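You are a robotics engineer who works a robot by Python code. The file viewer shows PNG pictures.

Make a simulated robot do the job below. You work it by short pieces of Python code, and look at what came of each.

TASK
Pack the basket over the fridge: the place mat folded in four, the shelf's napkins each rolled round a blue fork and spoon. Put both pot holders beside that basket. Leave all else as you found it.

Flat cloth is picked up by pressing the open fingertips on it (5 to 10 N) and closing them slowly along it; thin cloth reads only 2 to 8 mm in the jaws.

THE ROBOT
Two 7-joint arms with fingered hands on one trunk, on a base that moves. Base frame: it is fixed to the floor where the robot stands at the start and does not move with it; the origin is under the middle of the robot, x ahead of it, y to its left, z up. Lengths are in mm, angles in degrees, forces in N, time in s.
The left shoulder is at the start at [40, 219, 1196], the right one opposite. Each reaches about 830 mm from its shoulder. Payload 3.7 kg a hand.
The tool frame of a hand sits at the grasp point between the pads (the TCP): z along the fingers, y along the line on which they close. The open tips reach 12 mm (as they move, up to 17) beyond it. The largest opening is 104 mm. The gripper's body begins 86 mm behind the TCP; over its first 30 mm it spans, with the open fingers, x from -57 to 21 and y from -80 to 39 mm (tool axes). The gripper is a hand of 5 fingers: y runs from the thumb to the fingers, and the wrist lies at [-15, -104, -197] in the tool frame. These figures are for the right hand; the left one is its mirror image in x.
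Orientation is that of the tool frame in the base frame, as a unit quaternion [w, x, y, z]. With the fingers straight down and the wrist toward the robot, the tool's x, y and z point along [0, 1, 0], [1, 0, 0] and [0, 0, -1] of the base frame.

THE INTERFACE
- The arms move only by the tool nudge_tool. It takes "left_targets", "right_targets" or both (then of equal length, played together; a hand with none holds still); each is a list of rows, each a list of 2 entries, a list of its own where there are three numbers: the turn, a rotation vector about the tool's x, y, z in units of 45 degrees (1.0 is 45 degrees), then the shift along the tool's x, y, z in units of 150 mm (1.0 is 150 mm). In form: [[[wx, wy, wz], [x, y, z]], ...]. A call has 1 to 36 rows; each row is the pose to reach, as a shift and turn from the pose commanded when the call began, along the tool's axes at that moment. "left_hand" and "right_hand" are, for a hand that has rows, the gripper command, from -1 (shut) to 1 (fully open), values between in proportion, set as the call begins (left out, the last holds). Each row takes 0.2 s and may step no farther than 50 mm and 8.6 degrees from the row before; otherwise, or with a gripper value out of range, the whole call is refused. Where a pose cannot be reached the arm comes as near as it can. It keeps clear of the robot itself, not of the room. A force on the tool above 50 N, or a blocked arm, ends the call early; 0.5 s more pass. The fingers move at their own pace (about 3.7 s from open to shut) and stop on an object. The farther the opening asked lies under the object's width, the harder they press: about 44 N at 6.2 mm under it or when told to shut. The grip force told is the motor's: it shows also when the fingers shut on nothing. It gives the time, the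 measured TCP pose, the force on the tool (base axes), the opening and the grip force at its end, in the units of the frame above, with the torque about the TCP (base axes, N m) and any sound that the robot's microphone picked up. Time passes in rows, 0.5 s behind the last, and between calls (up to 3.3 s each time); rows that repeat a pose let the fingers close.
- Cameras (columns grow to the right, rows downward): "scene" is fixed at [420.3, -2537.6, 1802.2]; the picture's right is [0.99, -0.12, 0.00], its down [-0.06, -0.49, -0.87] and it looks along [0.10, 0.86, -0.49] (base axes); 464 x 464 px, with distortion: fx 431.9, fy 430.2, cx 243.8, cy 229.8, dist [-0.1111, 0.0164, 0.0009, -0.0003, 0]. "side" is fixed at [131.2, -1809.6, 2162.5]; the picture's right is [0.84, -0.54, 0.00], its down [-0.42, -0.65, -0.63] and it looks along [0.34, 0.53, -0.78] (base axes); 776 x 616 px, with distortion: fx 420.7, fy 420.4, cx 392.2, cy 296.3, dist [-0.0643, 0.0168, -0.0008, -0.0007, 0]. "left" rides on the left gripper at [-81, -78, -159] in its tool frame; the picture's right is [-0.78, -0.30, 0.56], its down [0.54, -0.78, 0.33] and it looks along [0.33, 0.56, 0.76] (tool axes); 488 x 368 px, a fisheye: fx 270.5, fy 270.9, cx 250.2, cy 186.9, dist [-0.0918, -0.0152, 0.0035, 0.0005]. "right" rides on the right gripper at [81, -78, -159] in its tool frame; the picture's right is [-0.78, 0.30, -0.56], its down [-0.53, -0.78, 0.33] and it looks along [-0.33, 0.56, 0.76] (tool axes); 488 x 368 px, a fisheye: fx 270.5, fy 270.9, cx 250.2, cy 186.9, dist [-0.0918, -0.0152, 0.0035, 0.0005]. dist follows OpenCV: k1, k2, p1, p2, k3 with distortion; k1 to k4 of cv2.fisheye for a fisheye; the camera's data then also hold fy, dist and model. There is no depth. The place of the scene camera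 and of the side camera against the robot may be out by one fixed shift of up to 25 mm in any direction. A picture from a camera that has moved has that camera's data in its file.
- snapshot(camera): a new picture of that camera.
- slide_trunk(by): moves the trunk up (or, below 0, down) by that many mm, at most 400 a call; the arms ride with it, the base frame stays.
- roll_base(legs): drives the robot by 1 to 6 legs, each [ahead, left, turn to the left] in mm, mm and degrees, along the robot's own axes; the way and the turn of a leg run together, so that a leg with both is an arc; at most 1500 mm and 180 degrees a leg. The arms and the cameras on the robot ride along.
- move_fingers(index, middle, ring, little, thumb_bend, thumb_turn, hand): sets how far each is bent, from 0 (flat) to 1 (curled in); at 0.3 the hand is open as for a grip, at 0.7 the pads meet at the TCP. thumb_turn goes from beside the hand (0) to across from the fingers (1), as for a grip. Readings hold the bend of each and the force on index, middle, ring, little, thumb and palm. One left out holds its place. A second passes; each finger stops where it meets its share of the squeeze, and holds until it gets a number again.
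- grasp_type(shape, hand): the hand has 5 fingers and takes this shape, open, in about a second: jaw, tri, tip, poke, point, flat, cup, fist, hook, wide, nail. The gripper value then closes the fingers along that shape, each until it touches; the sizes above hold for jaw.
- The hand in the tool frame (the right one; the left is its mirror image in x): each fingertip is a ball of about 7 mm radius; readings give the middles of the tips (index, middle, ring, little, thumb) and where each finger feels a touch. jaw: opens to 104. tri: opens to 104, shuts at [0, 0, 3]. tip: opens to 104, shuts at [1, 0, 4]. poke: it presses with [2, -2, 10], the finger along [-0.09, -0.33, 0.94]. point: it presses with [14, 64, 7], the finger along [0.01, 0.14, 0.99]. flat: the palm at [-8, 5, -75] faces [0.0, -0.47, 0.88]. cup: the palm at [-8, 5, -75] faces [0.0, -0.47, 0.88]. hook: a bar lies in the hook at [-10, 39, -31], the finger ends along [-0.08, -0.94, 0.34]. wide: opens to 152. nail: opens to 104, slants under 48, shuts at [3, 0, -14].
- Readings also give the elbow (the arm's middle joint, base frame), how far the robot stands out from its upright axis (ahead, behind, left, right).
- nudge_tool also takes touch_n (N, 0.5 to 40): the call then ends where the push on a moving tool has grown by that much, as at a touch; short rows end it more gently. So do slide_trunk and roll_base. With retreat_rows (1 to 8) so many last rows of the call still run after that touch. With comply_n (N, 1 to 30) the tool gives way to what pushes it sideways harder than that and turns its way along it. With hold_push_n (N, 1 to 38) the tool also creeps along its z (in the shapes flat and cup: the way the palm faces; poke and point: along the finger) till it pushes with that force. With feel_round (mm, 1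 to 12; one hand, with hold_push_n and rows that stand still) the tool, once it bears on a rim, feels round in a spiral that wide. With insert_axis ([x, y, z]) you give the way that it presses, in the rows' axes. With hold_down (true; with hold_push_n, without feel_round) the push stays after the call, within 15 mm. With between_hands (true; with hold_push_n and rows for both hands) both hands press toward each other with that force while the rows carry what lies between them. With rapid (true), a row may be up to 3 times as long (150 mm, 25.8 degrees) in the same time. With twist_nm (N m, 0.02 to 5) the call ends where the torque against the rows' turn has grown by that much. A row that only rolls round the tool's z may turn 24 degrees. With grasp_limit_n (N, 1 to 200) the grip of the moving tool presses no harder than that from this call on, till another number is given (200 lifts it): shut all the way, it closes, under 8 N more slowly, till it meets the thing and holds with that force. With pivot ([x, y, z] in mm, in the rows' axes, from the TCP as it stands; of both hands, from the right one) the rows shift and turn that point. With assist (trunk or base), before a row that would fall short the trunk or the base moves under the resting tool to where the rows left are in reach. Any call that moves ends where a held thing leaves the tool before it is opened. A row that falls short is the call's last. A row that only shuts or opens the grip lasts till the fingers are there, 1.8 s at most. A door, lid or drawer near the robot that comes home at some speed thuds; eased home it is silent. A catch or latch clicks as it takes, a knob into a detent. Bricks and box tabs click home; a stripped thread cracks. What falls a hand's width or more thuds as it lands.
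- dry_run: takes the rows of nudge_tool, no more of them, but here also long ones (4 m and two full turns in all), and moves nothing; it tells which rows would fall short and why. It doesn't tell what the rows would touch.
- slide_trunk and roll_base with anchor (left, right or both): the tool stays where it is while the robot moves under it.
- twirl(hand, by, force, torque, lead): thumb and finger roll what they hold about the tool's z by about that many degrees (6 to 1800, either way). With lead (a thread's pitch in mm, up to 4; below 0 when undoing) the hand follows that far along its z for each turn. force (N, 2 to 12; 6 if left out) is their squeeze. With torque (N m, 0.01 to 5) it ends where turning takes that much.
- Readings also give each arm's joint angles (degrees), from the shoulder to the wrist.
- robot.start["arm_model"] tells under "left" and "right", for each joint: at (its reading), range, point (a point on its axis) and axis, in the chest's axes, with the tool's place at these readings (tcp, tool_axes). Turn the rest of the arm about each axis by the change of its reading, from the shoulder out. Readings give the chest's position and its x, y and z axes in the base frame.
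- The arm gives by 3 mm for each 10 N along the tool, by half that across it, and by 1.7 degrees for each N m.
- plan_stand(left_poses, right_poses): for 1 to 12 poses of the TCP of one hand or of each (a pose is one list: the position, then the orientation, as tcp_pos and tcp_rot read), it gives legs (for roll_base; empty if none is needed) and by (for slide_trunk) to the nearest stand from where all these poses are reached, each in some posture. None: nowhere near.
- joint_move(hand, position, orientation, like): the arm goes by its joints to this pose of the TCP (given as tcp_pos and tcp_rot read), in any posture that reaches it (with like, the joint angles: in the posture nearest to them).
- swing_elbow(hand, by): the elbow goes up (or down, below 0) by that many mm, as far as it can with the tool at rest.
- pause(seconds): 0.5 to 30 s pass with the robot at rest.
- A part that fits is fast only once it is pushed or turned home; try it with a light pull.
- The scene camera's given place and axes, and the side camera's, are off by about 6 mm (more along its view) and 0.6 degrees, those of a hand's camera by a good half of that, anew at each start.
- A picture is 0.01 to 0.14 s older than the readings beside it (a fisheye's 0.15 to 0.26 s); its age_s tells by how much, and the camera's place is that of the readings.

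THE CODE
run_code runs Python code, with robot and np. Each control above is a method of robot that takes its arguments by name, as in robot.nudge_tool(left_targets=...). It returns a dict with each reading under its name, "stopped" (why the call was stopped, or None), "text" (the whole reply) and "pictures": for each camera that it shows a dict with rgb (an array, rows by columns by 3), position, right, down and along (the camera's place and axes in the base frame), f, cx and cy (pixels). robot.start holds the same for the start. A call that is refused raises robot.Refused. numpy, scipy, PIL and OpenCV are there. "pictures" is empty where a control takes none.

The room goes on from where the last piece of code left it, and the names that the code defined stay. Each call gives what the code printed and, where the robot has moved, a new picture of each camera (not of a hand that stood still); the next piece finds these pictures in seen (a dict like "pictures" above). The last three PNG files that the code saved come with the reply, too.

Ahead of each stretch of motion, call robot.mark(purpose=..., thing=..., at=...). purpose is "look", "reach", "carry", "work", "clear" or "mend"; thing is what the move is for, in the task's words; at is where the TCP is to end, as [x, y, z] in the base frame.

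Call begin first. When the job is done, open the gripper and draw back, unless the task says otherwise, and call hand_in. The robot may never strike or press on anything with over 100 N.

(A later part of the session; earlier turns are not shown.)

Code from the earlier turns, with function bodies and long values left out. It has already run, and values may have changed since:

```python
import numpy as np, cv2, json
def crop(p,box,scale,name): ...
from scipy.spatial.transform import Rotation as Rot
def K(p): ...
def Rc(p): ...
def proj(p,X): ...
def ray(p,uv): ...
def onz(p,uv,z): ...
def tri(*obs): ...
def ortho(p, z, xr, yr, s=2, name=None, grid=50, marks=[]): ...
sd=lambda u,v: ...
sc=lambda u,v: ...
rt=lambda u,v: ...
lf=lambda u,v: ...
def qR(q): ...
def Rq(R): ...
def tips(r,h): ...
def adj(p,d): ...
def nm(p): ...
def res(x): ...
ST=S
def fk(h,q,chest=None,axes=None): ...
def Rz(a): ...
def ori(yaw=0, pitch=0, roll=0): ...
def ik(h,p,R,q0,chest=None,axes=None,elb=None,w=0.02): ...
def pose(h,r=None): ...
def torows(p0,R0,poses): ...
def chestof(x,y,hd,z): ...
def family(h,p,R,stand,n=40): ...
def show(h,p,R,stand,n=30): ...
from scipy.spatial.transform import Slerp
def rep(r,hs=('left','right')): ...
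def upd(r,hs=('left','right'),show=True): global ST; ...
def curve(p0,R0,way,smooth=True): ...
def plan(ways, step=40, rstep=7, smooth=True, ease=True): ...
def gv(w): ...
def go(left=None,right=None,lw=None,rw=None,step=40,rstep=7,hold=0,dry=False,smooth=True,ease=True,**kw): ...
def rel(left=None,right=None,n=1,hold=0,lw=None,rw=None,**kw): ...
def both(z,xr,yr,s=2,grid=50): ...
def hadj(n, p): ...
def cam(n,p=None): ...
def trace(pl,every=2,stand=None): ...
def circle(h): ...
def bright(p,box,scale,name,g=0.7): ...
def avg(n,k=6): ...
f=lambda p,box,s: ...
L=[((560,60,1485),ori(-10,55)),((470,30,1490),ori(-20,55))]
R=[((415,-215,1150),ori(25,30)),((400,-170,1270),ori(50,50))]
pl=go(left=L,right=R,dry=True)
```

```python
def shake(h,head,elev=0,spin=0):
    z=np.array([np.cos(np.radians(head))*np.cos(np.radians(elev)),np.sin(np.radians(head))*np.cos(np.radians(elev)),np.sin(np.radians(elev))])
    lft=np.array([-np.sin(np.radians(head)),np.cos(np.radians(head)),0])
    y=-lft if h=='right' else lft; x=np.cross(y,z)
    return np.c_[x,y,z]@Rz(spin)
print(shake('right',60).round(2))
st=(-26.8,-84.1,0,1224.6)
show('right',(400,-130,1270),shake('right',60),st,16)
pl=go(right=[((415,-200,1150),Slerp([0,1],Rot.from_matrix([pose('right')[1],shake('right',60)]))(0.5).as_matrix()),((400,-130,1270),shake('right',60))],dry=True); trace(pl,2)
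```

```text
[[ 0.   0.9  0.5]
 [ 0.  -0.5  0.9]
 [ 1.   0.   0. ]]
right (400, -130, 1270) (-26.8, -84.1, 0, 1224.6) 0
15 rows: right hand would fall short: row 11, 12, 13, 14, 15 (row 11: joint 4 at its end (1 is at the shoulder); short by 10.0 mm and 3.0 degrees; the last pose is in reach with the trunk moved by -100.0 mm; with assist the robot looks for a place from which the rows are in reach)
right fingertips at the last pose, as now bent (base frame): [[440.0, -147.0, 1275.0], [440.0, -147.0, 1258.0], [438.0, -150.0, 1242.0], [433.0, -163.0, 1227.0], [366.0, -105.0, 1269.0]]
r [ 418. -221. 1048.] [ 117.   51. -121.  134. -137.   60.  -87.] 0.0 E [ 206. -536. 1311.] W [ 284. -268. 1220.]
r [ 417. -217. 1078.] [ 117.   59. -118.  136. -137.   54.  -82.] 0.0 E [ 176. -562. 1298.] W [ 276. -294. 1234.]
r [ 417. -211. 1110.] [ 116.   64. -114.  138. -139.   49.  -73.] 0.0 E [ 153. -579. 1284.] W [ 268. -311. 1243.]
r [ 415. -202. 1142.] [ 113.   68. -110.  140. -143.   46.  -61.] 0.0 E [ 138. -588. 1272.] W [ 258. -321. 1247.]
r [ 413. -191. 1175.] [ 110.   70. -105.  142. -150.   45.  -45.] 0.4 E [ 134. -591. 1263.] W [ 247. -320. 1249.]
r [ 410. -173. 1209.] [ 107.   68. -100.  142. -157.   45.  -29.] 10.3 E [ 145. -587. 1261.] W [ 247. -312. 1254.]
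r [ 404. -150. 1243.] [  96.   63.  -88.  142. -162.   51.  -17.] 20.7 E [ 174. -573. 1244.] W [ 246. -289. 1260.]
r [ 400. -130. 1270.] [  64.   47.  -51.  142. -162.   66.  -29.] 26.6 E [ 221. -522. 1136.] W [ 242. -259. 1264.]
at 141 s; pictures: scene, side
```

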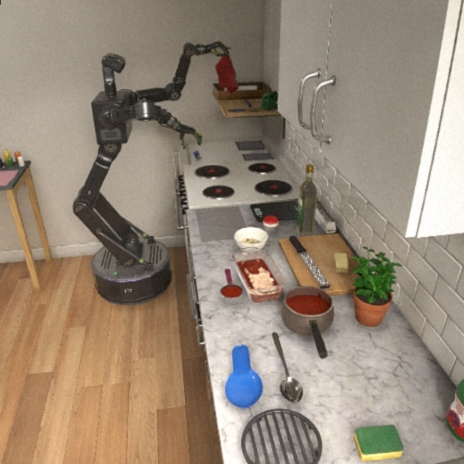

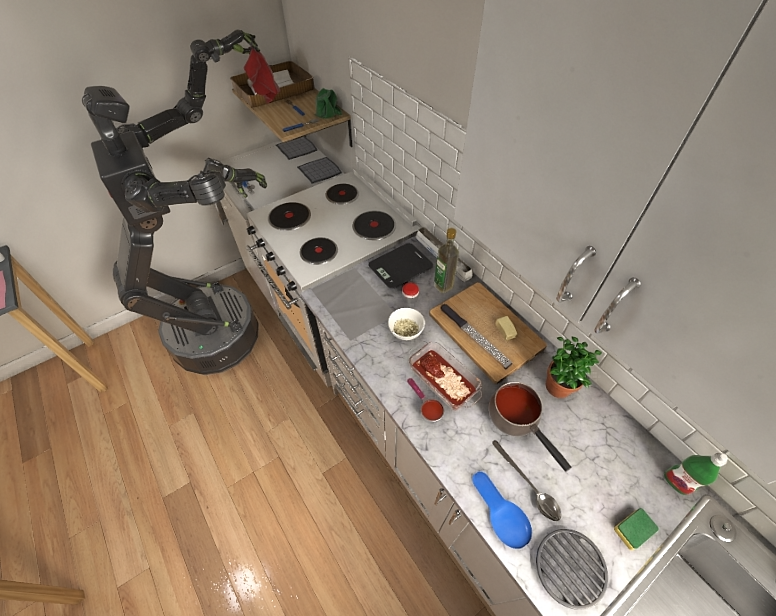

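```python
tp,tR=np.array([465,-75,1275.]),shake('right',70)
show('right',tp,tR,st,20)
q0=np.array(ST['right_joint angles'])
for like in([65,25,-45,120,20,-60,-30],[100,45,-90,120,30,-45,150],[90,40,-80,120,-140,50,-30]):
    q1,e,pts=ik('right',tp,tR,np.array(like,float)); print(q1.round(),e)
    for s in np.linspace(0,1,6):
        a,b,pts=fk('right',q0+(q1-q0)*s); print('   ',a.round(),pts[3].round(),pts[5].round())
```

```text
right [ 465.  -75. 1275.] (-26.8, -84.1, 0, 1224.6) 10
    [ 33. -21.  -6. 129.  16. -80.  73.] [ 192. -188.  989.]
    [ 108.   44. -102.  129.    4.  -50. -170.] [ 244. -511. 1296.]
    [ 137.   31. -136.  129.   -9.  -52. -133.] [ 213. -454. 1422.]
    [  58.   33.  -46.  129. -162.   59.  -42.] [ 255. -462. 1094.]
    [  58.   33.  -46.  129. -162.   59.  -42.] [ 255. -462. 1094.]
    [  58.   33.  -46.  129. -162.   59.  -42.] [ 255. -462. 1094.]
[ 33. -21.  -5. 129.  16. -80.  72.] 0.017805322716567238
    [ 416. -220. 1042.] [ 214. -528. 1315.] [ 282. -260. 1217.]
    [ 249.   12. 1109.] [ 280. -466. 1269.] [ 261. -175. 1232.]
    [ 156.   77. 1333.] [ 314. -395. 1195.] [ 230. -123. 1264.]
    [ 260.    7. 1486.] [ 308. -323. 1112.] [ 223. -119. 1305.]
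    [ 418.  -62. 1432.] [ 264. -252. 1038.] [ 254. -160. 1317.]
    [ 465.  -75. 1275.] [ 192. -185.  990.] [ 299. -225. 1260.]
[ 87.  45. -80. 129.  10. -52. 170.] 0.010725242957530823
    [ 416. -220. 1042.] [ 214. -528. 1315.] [ 282. -260. 1217.]
    [ 341.  -92. 1072.] [ 225. -524. 1298.] [ 285. -247. 1224.]
    [ 332.  -29. 1160.] [ 234. -521. 1279.] [ 288. -236. 1232.]
    [ 359.  -16. 1222.] [ 241. -517. 1260.] [ 291. -228. 1241.]
    [ 398.  -27. 1267.] [ 247. -514. 1239.] [ 295. -225. 1251.]
    [ 465.  -75. 1275.] [ 250. -511. 1218.] [ 299. -225. 1260.]
[  61.   35.  -49.  129. -162.   58.  -39.] 0.0954909127415116
    [ 416. -220. 1042.] [ 214. -528. 1315.] [ 282. -260. 1217.]
    [ 422. -146. 1071.] [ 238. -516. 1282.] [ 282. -231. 1224.]
    [ 423.  -85. 1114.] [ 255. -504. 1243.] [ 281. -211. 1233.]
    [ 427.  -49. 1168.] [ 264. -492. 1199.] [ 283. -202. 1245.]
    [ 440.  -44. 1226.] [ 263. -481. 1153.] [ 289. -207. 1255.]
    [ 465.  -75. 1275.] [ 253. -470. 1106.] [ 299. -225. 1260.]
at 141 s; pictures: none, as the robot has not moved
```

```python
robot.mark(purpose='carry',thing='red napkin',at=[500,70,1490])
r=go(left=[((590,85,1483),ori(-5,54)),((500,70,1490),ori(-12,55))],step=20)
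robot.mark(purpose='reach',thing='red napkin',at=list(tp))
r=upd(robot.joint_move(hand='right',position=list(tp),orientation=Rq(tR),like=[60,34,-48,129,18,-59,138]))
bright(cam('right'),(0,0,488,368),2,'a.png');bright(cam('side'),(190,20,320,140),8,'b.png');bright(cam('scene'),(160,30,260,130),9,'c.png')
```

```text
t 143.6 stopped: None
  left [ 502.6   70.6 1488.9] ypr [-11.9  54.8  -0.1] F [-0.3, 0.0, 0.1] w 0.0 g 43.7 ff [0.1, 0.0, 0.0, 0.0, 0.1, 0.0] 
      q [ 90.  17. -16. 106.  27. -94.  21.] elb [319.0, 225.1, 1242.0]
  base [-26.5, -84.1, -0.1] chest z 1224.4 ["left joints allow a turn about the tool's z of: [180.0, -50.0]"]
t 147.8 stopped: None
  left [ 502.8   71.1 1488.8] ypr [-11.9  54.8  -0.1] F [-0.2, -0.2, 0.0] w 0.0 g 43.8 ff [0.0, 0.0, 0.1, 0.0, 0.0, 0.0] 
      q [ 90.  17. -16. 106.  27. -94.  21.] elb [319.0, 225.1, 1242.0]
  right [ 465.2  -74.5 1275.3] ypr [-19.7  -0.   89.7] F [0.0, 0.3, -0.8] w 69.2 g 0.0 ff [0.0, 0.0, 0.0, 0.0, 0.1, 0.1] 
      q [ 135.   35. -132.  130.   -7.  -50. -139.] elb [215.0, -467.8, 1404.9]
  base [-26.5, -84.1, -0.1] chest z 1224.7 []
at 148 s; pictures: scene, right, left, side, a.png, b.png, c.png
```

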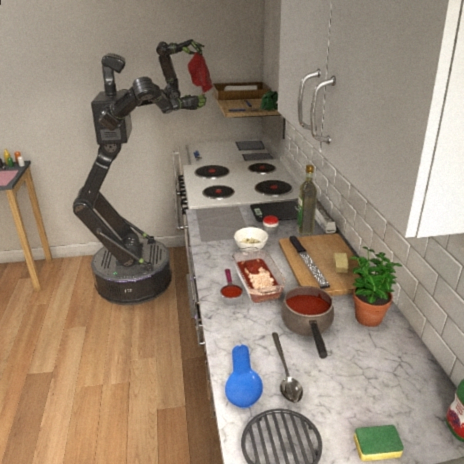

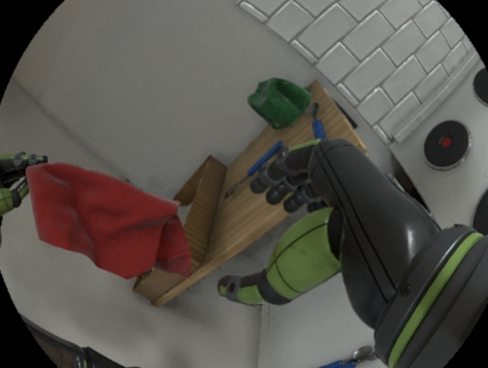

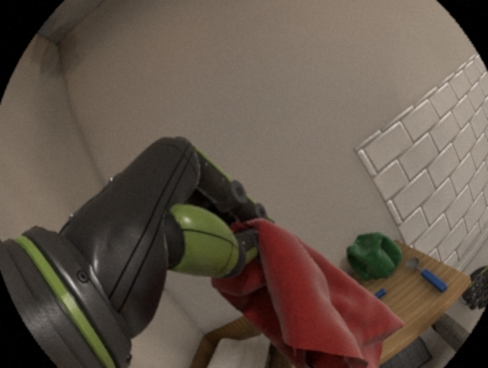

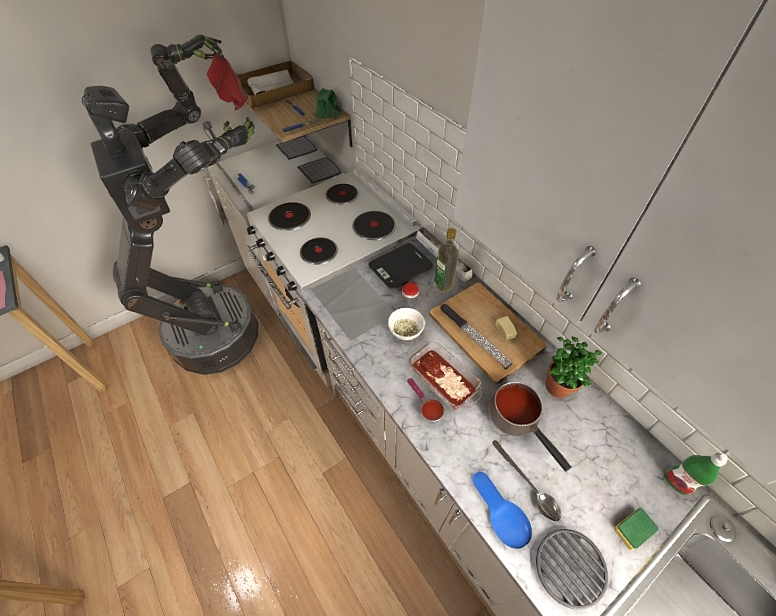

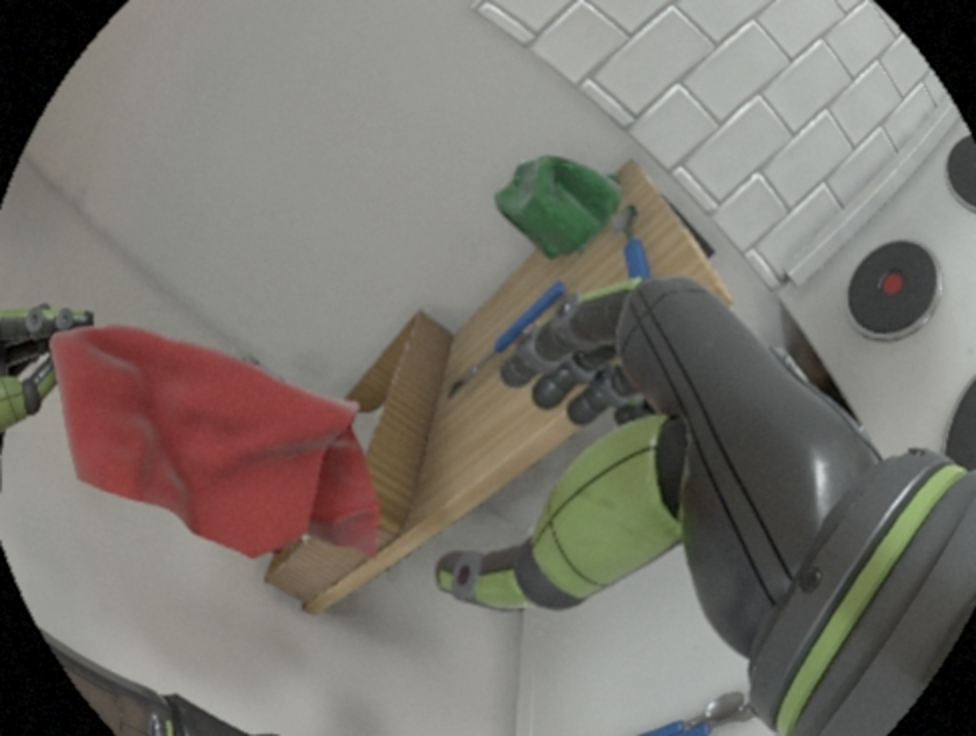

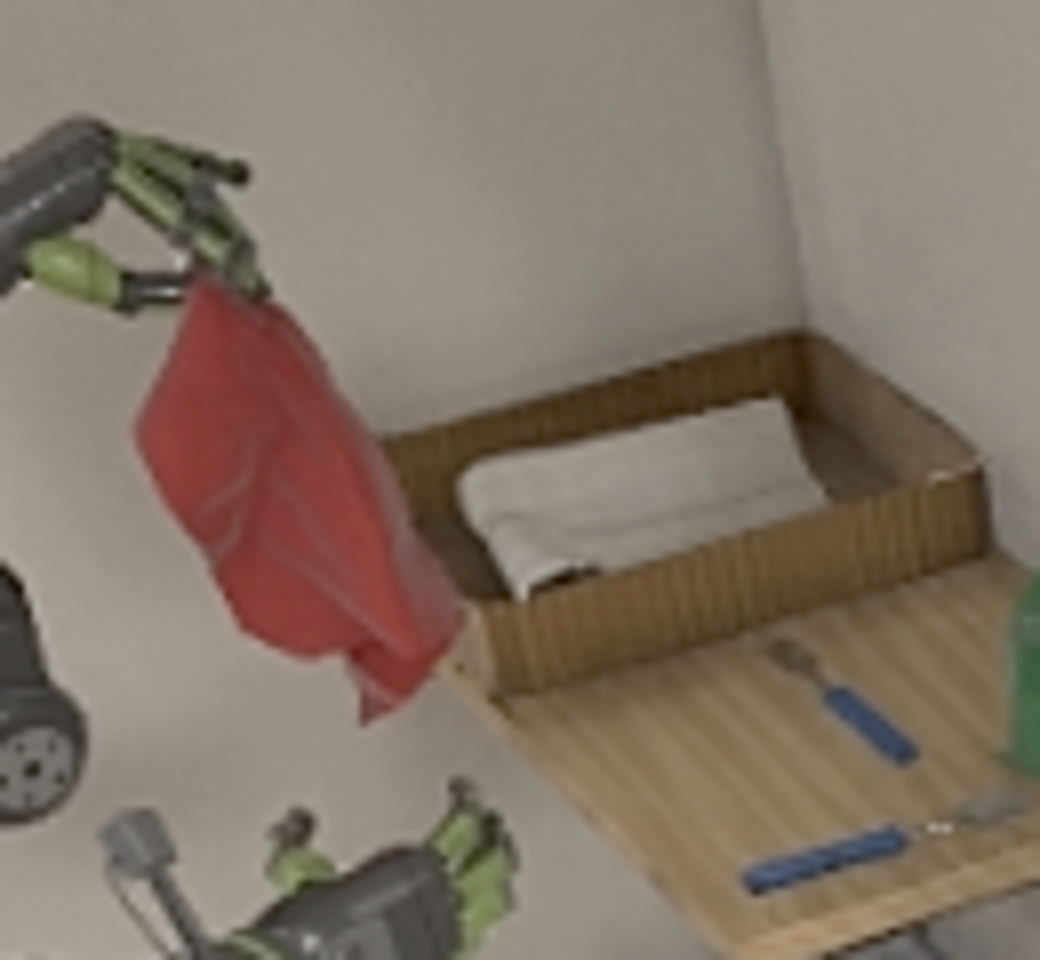

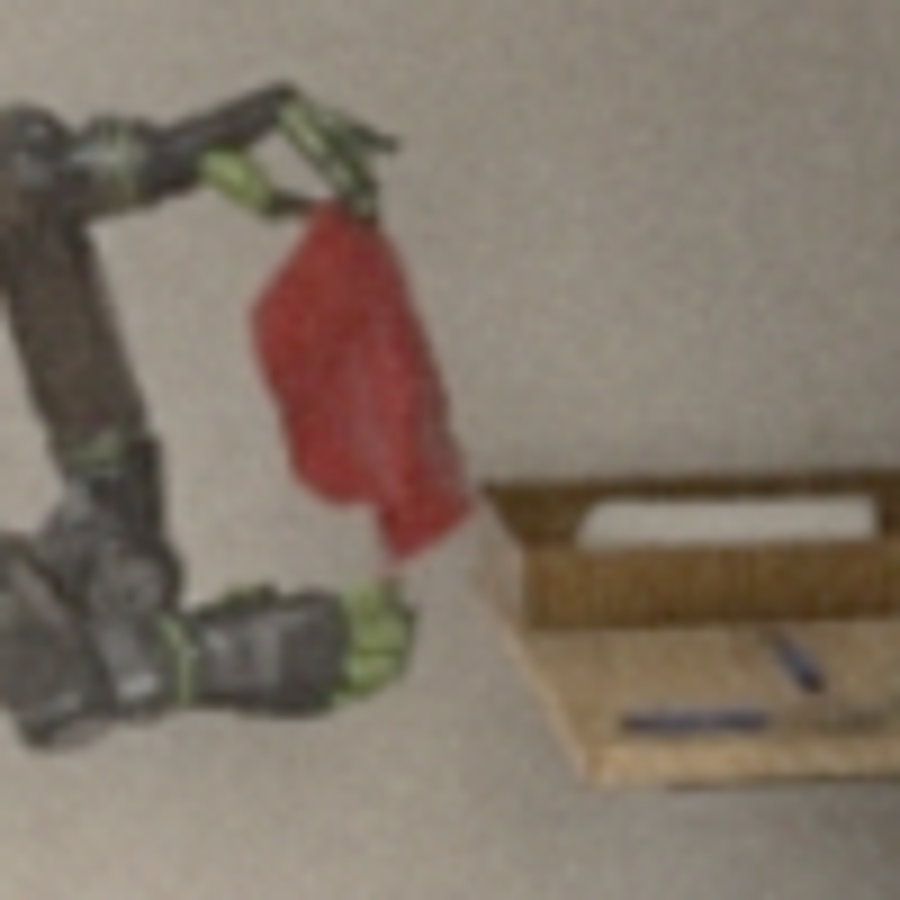

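```python
def lowest(p):
    im=p['rgb'].astype(float); m=(im[...,0]>1.5*im[...,1])&(im[...,0]>1.4*im[...,2])&(im[...,0]>60); return m
r=upd(robot.pause(seconds=4),show=False)
cr,cs3,cc3,cl3=cam('right'),avg('side',3),avg('scene',3),cam('left')
bright(cr,(0,120,240,320),4,'a.png');bright(cs3,(190,20,320,140),8,'b.png');bright(cc3,(160,30,260,130),9,'c.png')
```

```text
at 152 s; pictures: scene, side, a.png, b.png, c.png
```

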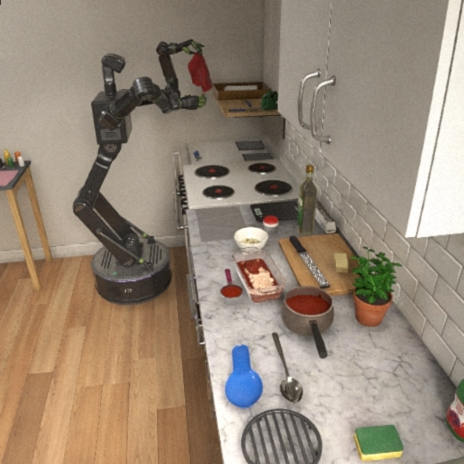

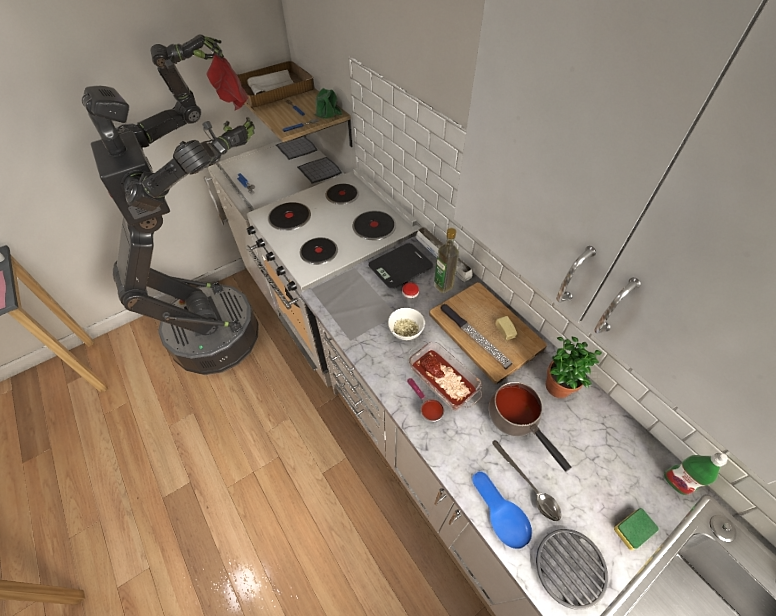

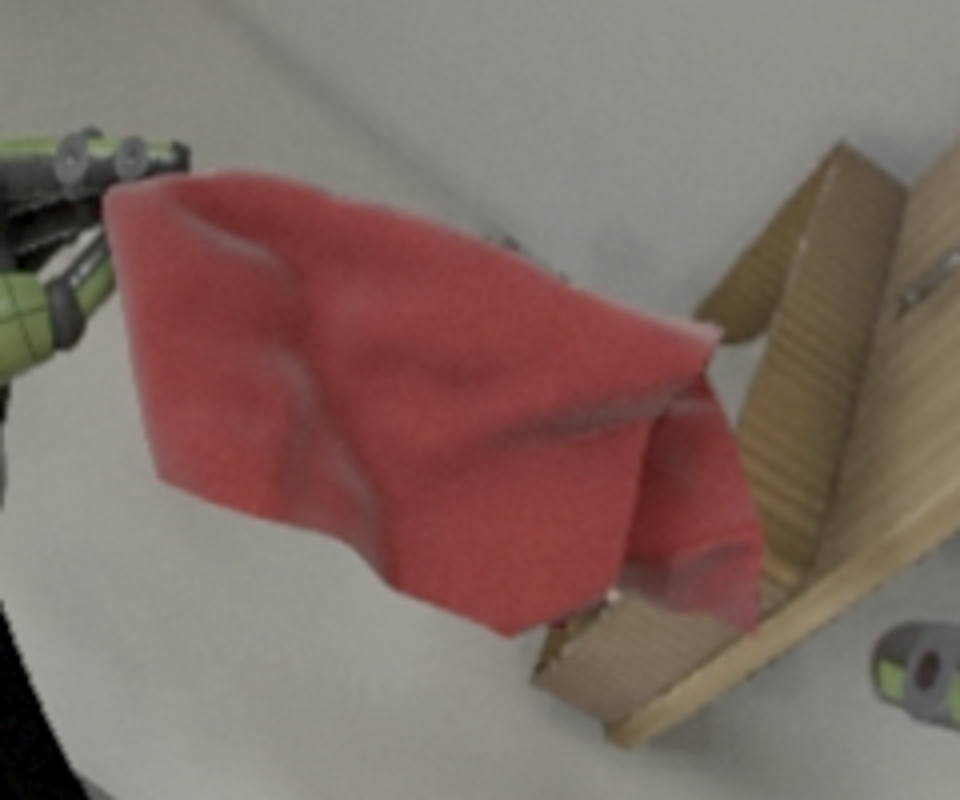

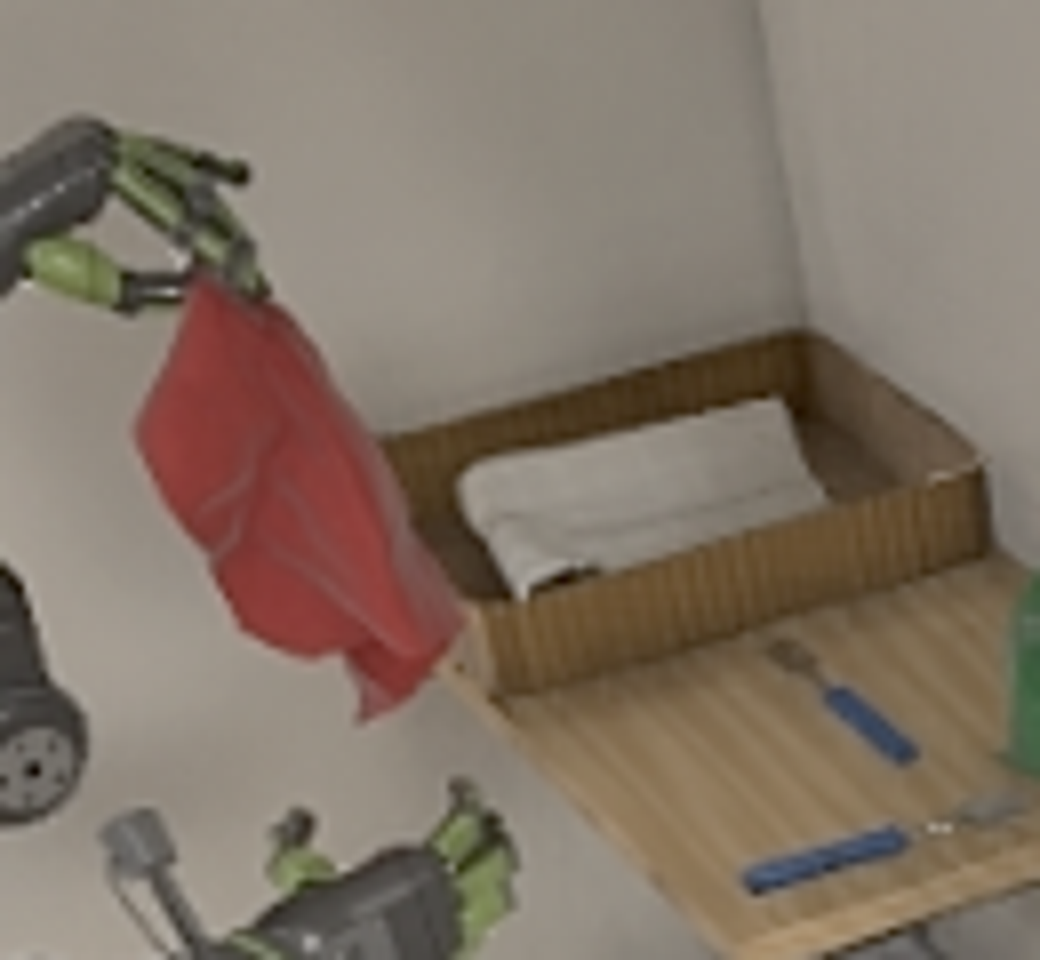

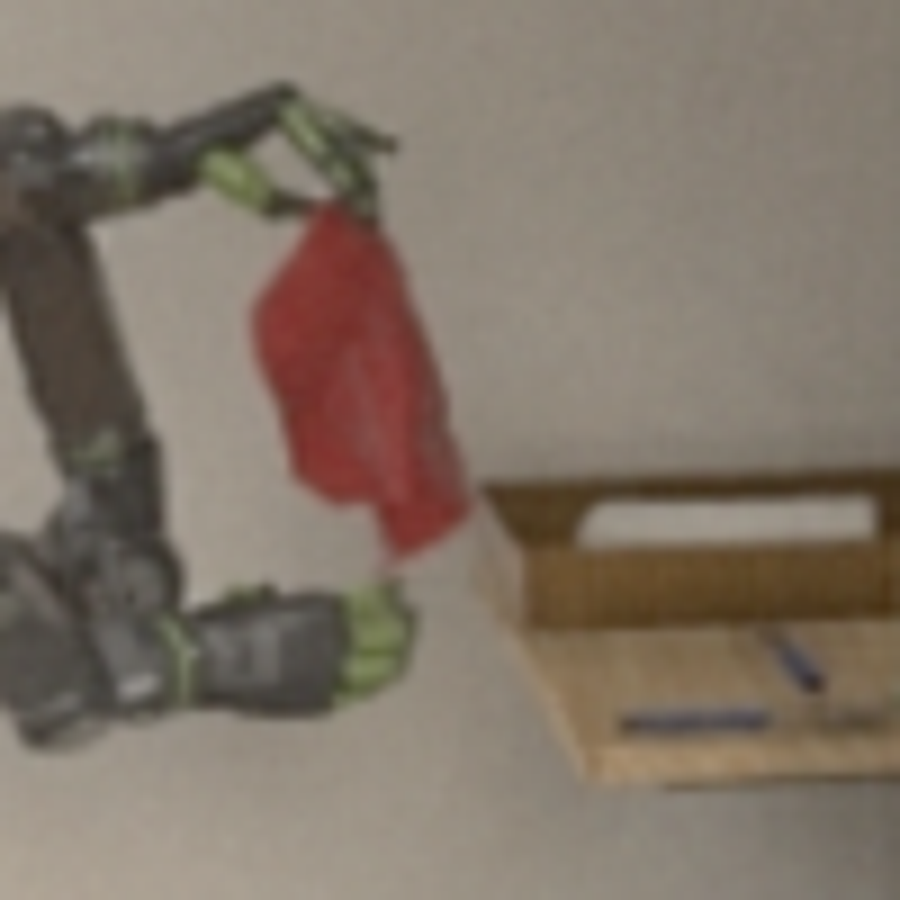

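```python
A=f(cr,(0,120),4);B=f(cs3,(190,20),8);Cc=f(cc3,(160,30),9)
print('low',tri(A(755,632),B(357,722),Cc(385,578)))
print('2nd',tri(A(722,330),B(468,615),Cc(475,505)))
print('low edge pt',tri(A(765,535),B(410,698)),'notch',tri(A(618,592),B(347,660)))
print('near pt',tri(A(510,636),B(240,625),Cc(297,475)),'upper',tri(A(158,477),B(135,430),Cc(252,320)))
print('pinch',tri(A(108,195),B(197,280)))
bright(cl3,(180,160,440,368),3.5,'a.png')
for nm_,X in [('low',tri(A(755,632),B(357,722),Cc(385,578))[0]),('2nd',tri(A(722,330),B(468,615),Cc(475,505))[0])]: print(nm_,(proj(cl3,X)[0]-[180,160])*3.5)
```

```text
low (array([ 503.8,   83.7, 1249.2]), [0.9, 2.6, 2.7])
2nd (array([ 565.6,   38.6, 1306.4]), [2.6, 3.4, 1.4])
low edge pt (array([ 530.5,   69.9, 1259.5]), [0.5, 0.5]) notch (array([ 502.5,   91.1, 1286.6]), [7.2, 7.2])
near pt (array([ 451.8,   65.3, 1323.3]), [1.2, 1.1, 0.8]) upper (array([ 428.4,   65.2, 1427.8]), [1.8, 4.2, 5.7])
pinch (array([ 480.3,   57.3, 1495.6]), [1.2, 1.2])
low [624.9 823.8]
2nd [657.2 587.7]
at 152 s; pictures: a.png
```

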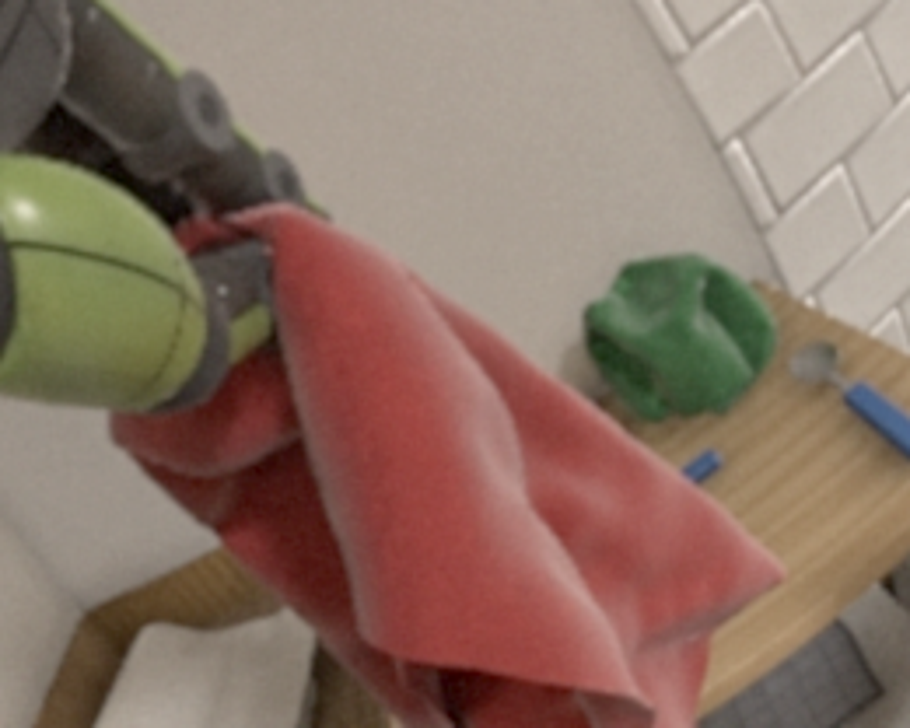

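```python
Rg=shake('right',128,12); tg=np.array([469,80,1306.])
pl_,Rl_=pose('left')
L=[(pl_+[-22,0,20],Rl_),(pl_+[-45,0,40],Rl_)]
R=[((490,-25,1290),shake('right',100,6)),(tg-55*Rg[:,2],Rg)]
pl=go(left=L,right=R,dry=True,step=25,rstep=6); trace(pl,3)
```

```text
11 rows: every row is in reach
l [ 501.   71. 1491.] [ 90.  17. -16. 106.  27. -94.  21.] 0.0 E [ 320.  225. 1243.] W [ 287.  132. 1519.]
l [ 488.   71. 1502.] [ 92.  17. -16. 106.  28. -97.  22.] 0.0 E [ 319.  224. 1256.] W [ 275.  132. 1531.]
l [ 475.   71. 1514.] [ 95.  16. -16. 105.  28. -99.  22.] 0.0 E [ 318.  222. 1269.] W [ 261.  132. 1543.]
l [ 460.   71. 1527.] [  97.   16.  -15.  105.   29. -101.   22.] 0.0 E [ 316.  221. 1284.] W [ 247.  132. 1555.]
l [ 458.   71. 1529.] [  98.   16.  -15.  105.   29. -102.   22.] 0.0 E [ 316.  220. 1287.] W [ 244.  132. 1557.]
r [ 468.  -70. 1277.] [ 133.   36. -131.  127.  -11.  -46. -138.] 0.0 E [ 219. -473. 1395.] W [ 311. -229. 1261.]
r [ 484.  -43. 1287.] [ 115.   41. -114.  113.  -37.  -21. -124.] 0.0 E [ 247. -493. 1323.] W [ 381. -239. 1259.]
r [ 494.   -9. 1292.] [ 115.   30. -120.   94. -104.  -28.  -52.] 0.0 E [ 276. -444. 1334.] W [ 454. -226. 1251.]
r [ 501.   30. 1294.] [ 112.   14. -127.   70. -119.  -53.  -26.] 0.0 E [ 308. -362. 1329.] W [ 525. -185. 1241.]
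r [ 502.   38. 1295.] [ 110.   11. -128.   65. -120.  -57.  -23.] 0.0 E [ 313. -347. 1323.] W [ 537. -176. 1239.]
at 156 s; pictures: scene, side
```

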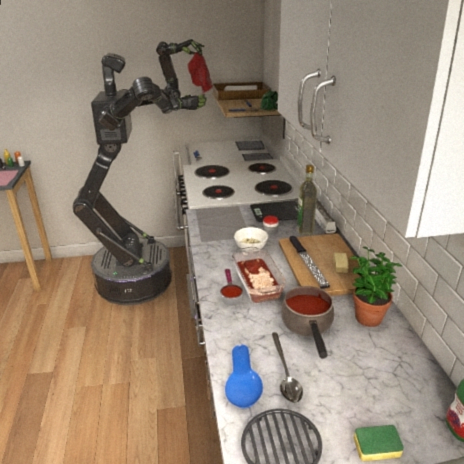

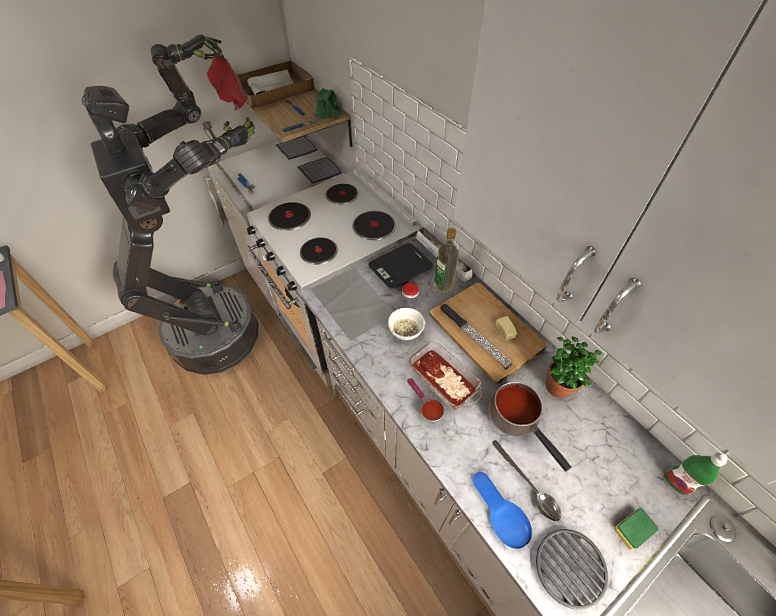

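```python
robot.mark(purpose='reach',thing='red napkin',at=list(tg))
r=go(left=L,right=R,step=25,rstep=6,rw=50)
cr,cs3,cc3=cam('right'),avg('side',3),avg('scene',3)
bright(cr,(60,120,330,340),3.5,'a.png');bright(cs3,(180,20,310,140),8,'b.png');bright(cc3,(160,30,260,130),9,'c.png')
print((proj(cr,[tg,[459,84,1289]])-[60,120])*3.5)
```

```text
t 159.3 stopped: None
  left [ 457.8   70.5 1528.5] ypr [-11.9  54.8  -0.3] F [-0.1, 0.0, 0.0] w 0.0 g 43.5 ff [0.0, 0.0, 0.1, 0.1, 0.0, 0.1] 
      q [  98.   16.  -15.  105.   29. -102.   23.] elb [315.2, 219.9, 1288.9]
  right [ 502.5   38.2 1294.6] ypr [ 37.8   0.1 101.9] F [-0.2, 0.1, -0.6] w 48.0 g 0.1 ff [0.0, 0.0, 0.0, 0.0, 0.0, 0.0] 
      q [  70.   10.  -48.   66.  -44.   50. -150.] elb [315.0, -341.0, 1133.1]
  base [-26.5, -84.1, -0.1] chest z 1224.7 ["left joints allow a turn about the tool's z of: [140.0, -30.0]", "right joints allow a turn about the tool's z of: [70.0, -20.0]"]
[[534.8 439.6]
 [575.8 492.8]]
at 160 s; pictures: scene, right, left, side, a.png, b.png, c.png
```

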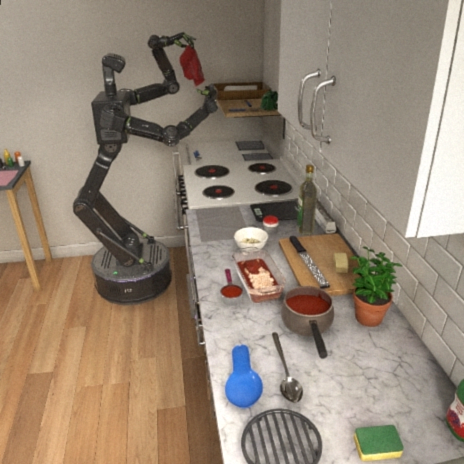

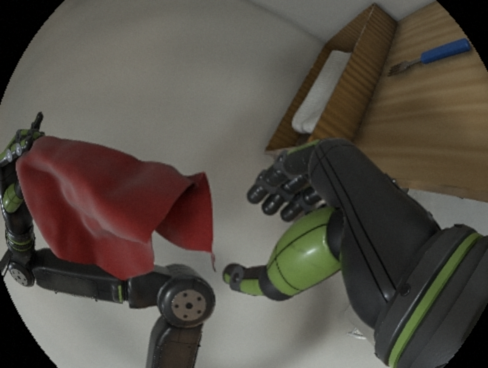

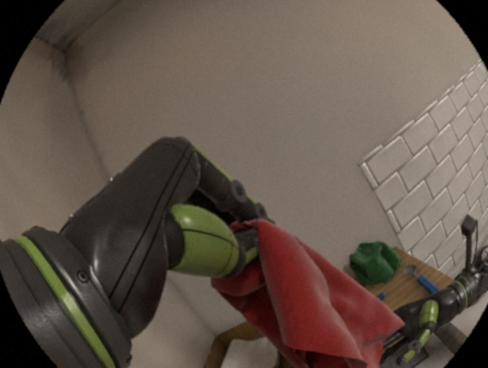

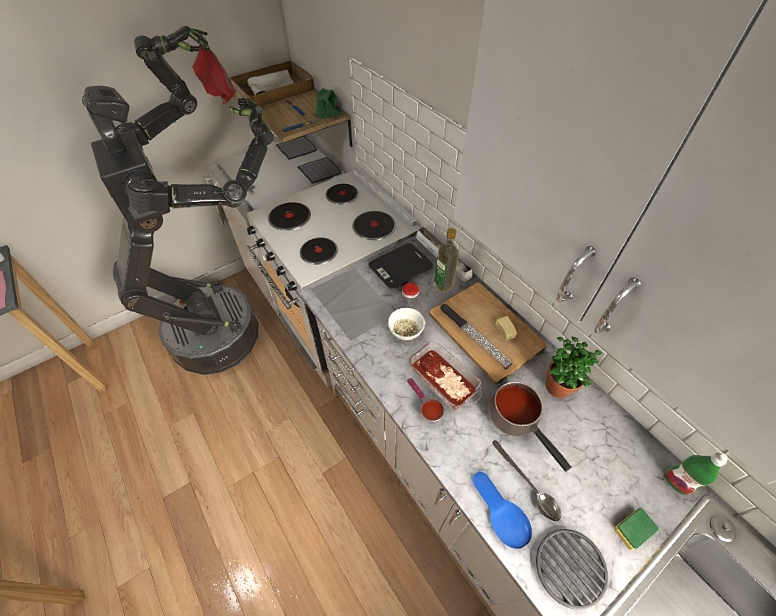

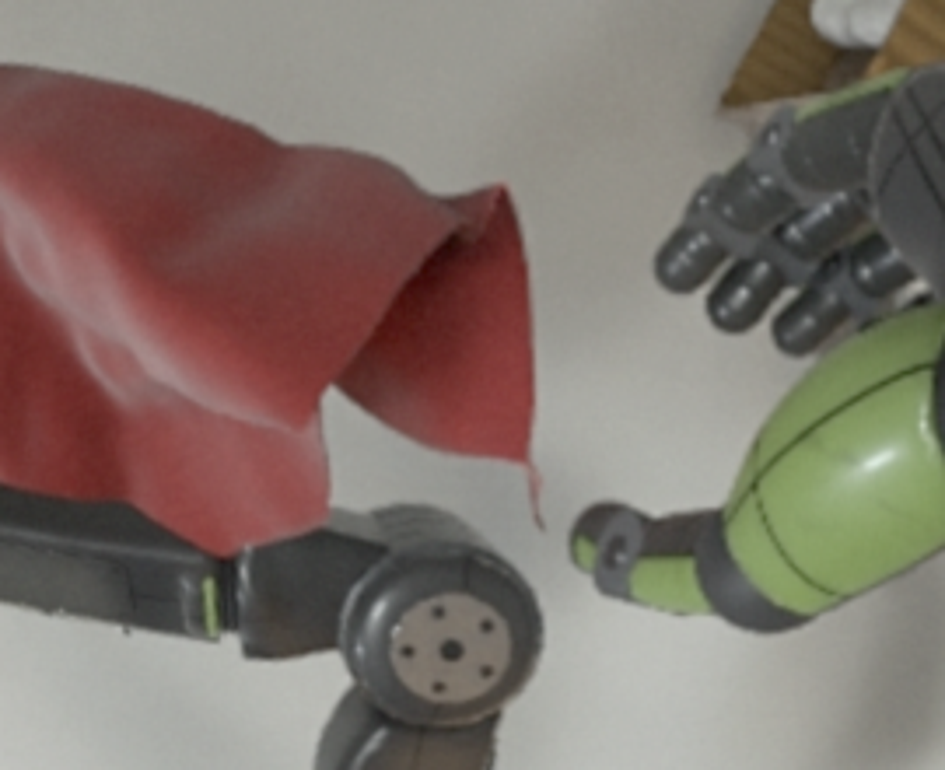

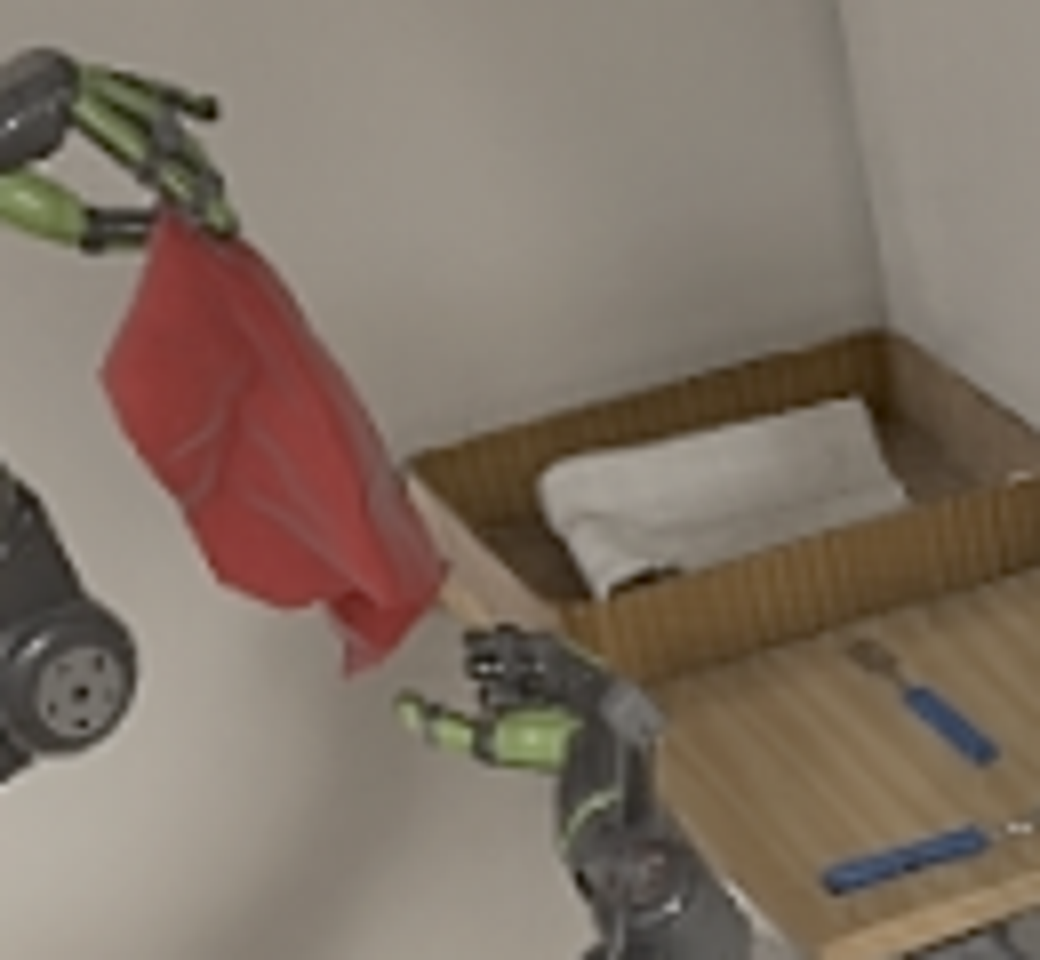

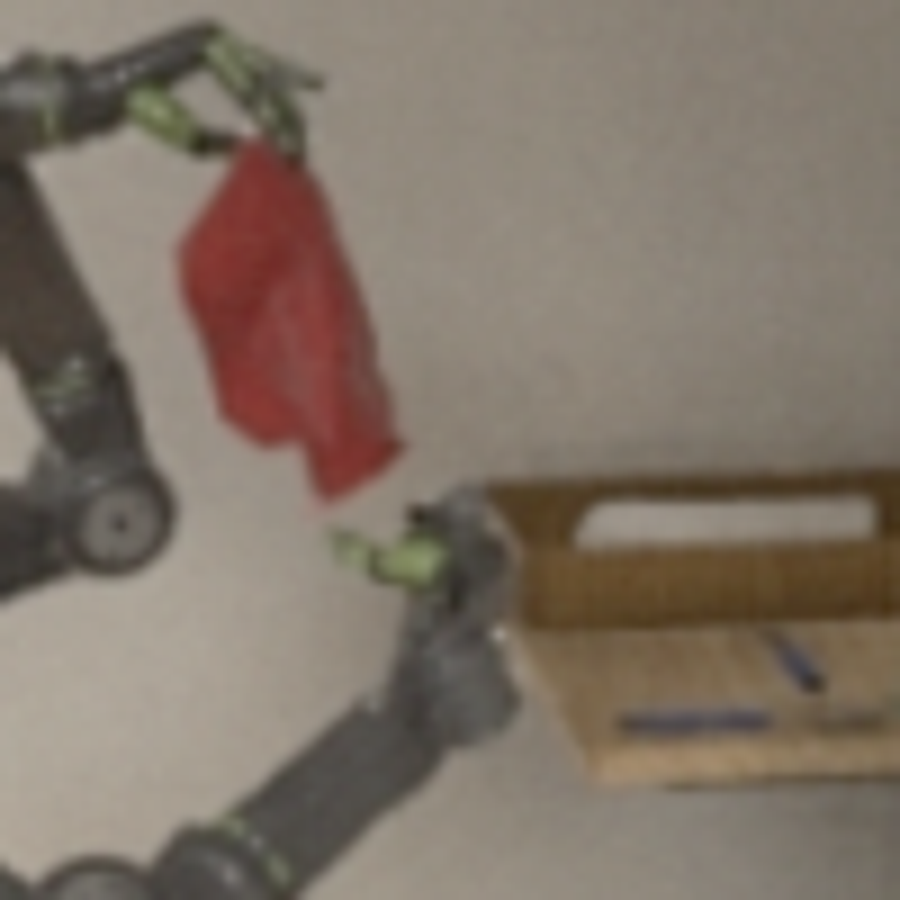

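```python
A2=f(cr,(60,120),3.5);B2=f(cs3,(180,20),8);C2=f(cc3,(160,30),9)
tip_=tri(A2(543,530),B2(345,678),C2(317,520)); print('tip',tip_)
print('2nd',tri(A2(500,187),B2(445,570),C2(405,445)),tri(A2(475,232),B2(445,570),C2(405,445)))
print('bend',tri(A2(527,462),B2(350,640)),'notch',tri(A2(330,385),B2(328,608)))
# use the earlier right-hand view too (napkin since shifted by the left hand's move)
old=dict(A(0,0)[0]); old['position']=old['position']+[-45,-0.5,39.7]
Ao=f(old,(0,120),4)
print('tip',tri(A2(543,530),Ao(755,632)),'edge pt',tri(A2(535,380),Ao(765,535)),'bend',tri(A2(527,462),Ao(668,600)),'notch',tri(A2(430,445),Ao(618,570)),'far',tri(A2(500,187),Ao(722,330)),tri(A2(500,187),Ao(708,372)))
p_,R_=pose('right'); print('tip in tool',R_.T@(tip_[0]-p_))
```

```text
tip (array([ 458.1,   57.6, 1296.8]), [1.8, 3.1, 4.6])
2nd (array([ 522.5,   53.8, 1342. ]), [2.5, 1.8, 1.2]) (array([ 518.5,   41.2, 1344.5]), [3.0, 1.4, 2.3])
bend (array([ 465.7,   73.7, 1307.7]), [1.4, 1.4]) notch (array([ 461.8,   46.4, 1349.1]), [10.9, 10.9])
tip (array([ 451.1,   69.5, 1294.3]), [1.0, 1.0]) edge pt (array([ 484.8,   67.1, 1307.5]), [7.8, 7.8]) bend (array([ 459.4,   92.1, 1309.6]), [6.0, 6.0]) notch (array([ 454.4,   82.8, 1332.9]), [3.5, 3.5]) far (array([ 526. ,   41.6, 1342.8]), [0.0, 0.0]) (array([ 523.6,   58.6, 1340.5]), [2.6, 2.6])
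tip in tool [ -6.6 -23.2  42.1]
at 160 s; pictures: none, as the robot has not moved
```

```python
Rg=shake('right',128,12,18); tg=np.array([473,74,1314.])
r=go(right=[((492,55,1298),shake('right',128,12,10)),(tg,Rg)],step=12)
bright(cam('right'),(60,120,330,340),3.5,'b.png')
r=rel(right=(0,0,0),hold=3,rw=0)
bright(cam('right'),(60,120,330,340),3.5,'a.png');bright(cam('side'),(180,20,310,140),8,'c.png')
```

```text
t 165.3 stopped: None
  right [ 472.1   72.6 1314.4] ypr [ 42.  -17.3 103. ] F [-0.2, 0.0, -0.3] w 48.0 g 0.1 ff [0.0, 0.0, 0.0, 0.1, 0.0, 0.0] 
      q [  80.   12.  -58.   71.  -46.   47. -124.] elb [324.9, -347.1, 1179.1]
  base [-26.5, -84.1, -0.1] chest z 1224.7 ["right joints allow a turn about the tool's z of: [60.0, -40.0]"]
t 168.8 stopped: None
  right [ 472.2   72.6 1314.2] ypr [ 42.  -17.3 103. ] F [-0.1, 0.1, -0.3] w 0.0 g 44.1 ff [0.0, 0.1, 0.1, 0.1, 0.0, 0.0] 
      q [  80.   12.  -58.   71.  -46.   47. -124.] elb [325.3, -346.9, 1178.0]
  base [-26.5, -84.1, -0.1] chest z 1224.7 ["right joints allow a turn about the tool's z of: [60.0, -40.0]"]
at 169 s; pictures: scene, right, side, b.png, a.png, c.png
```

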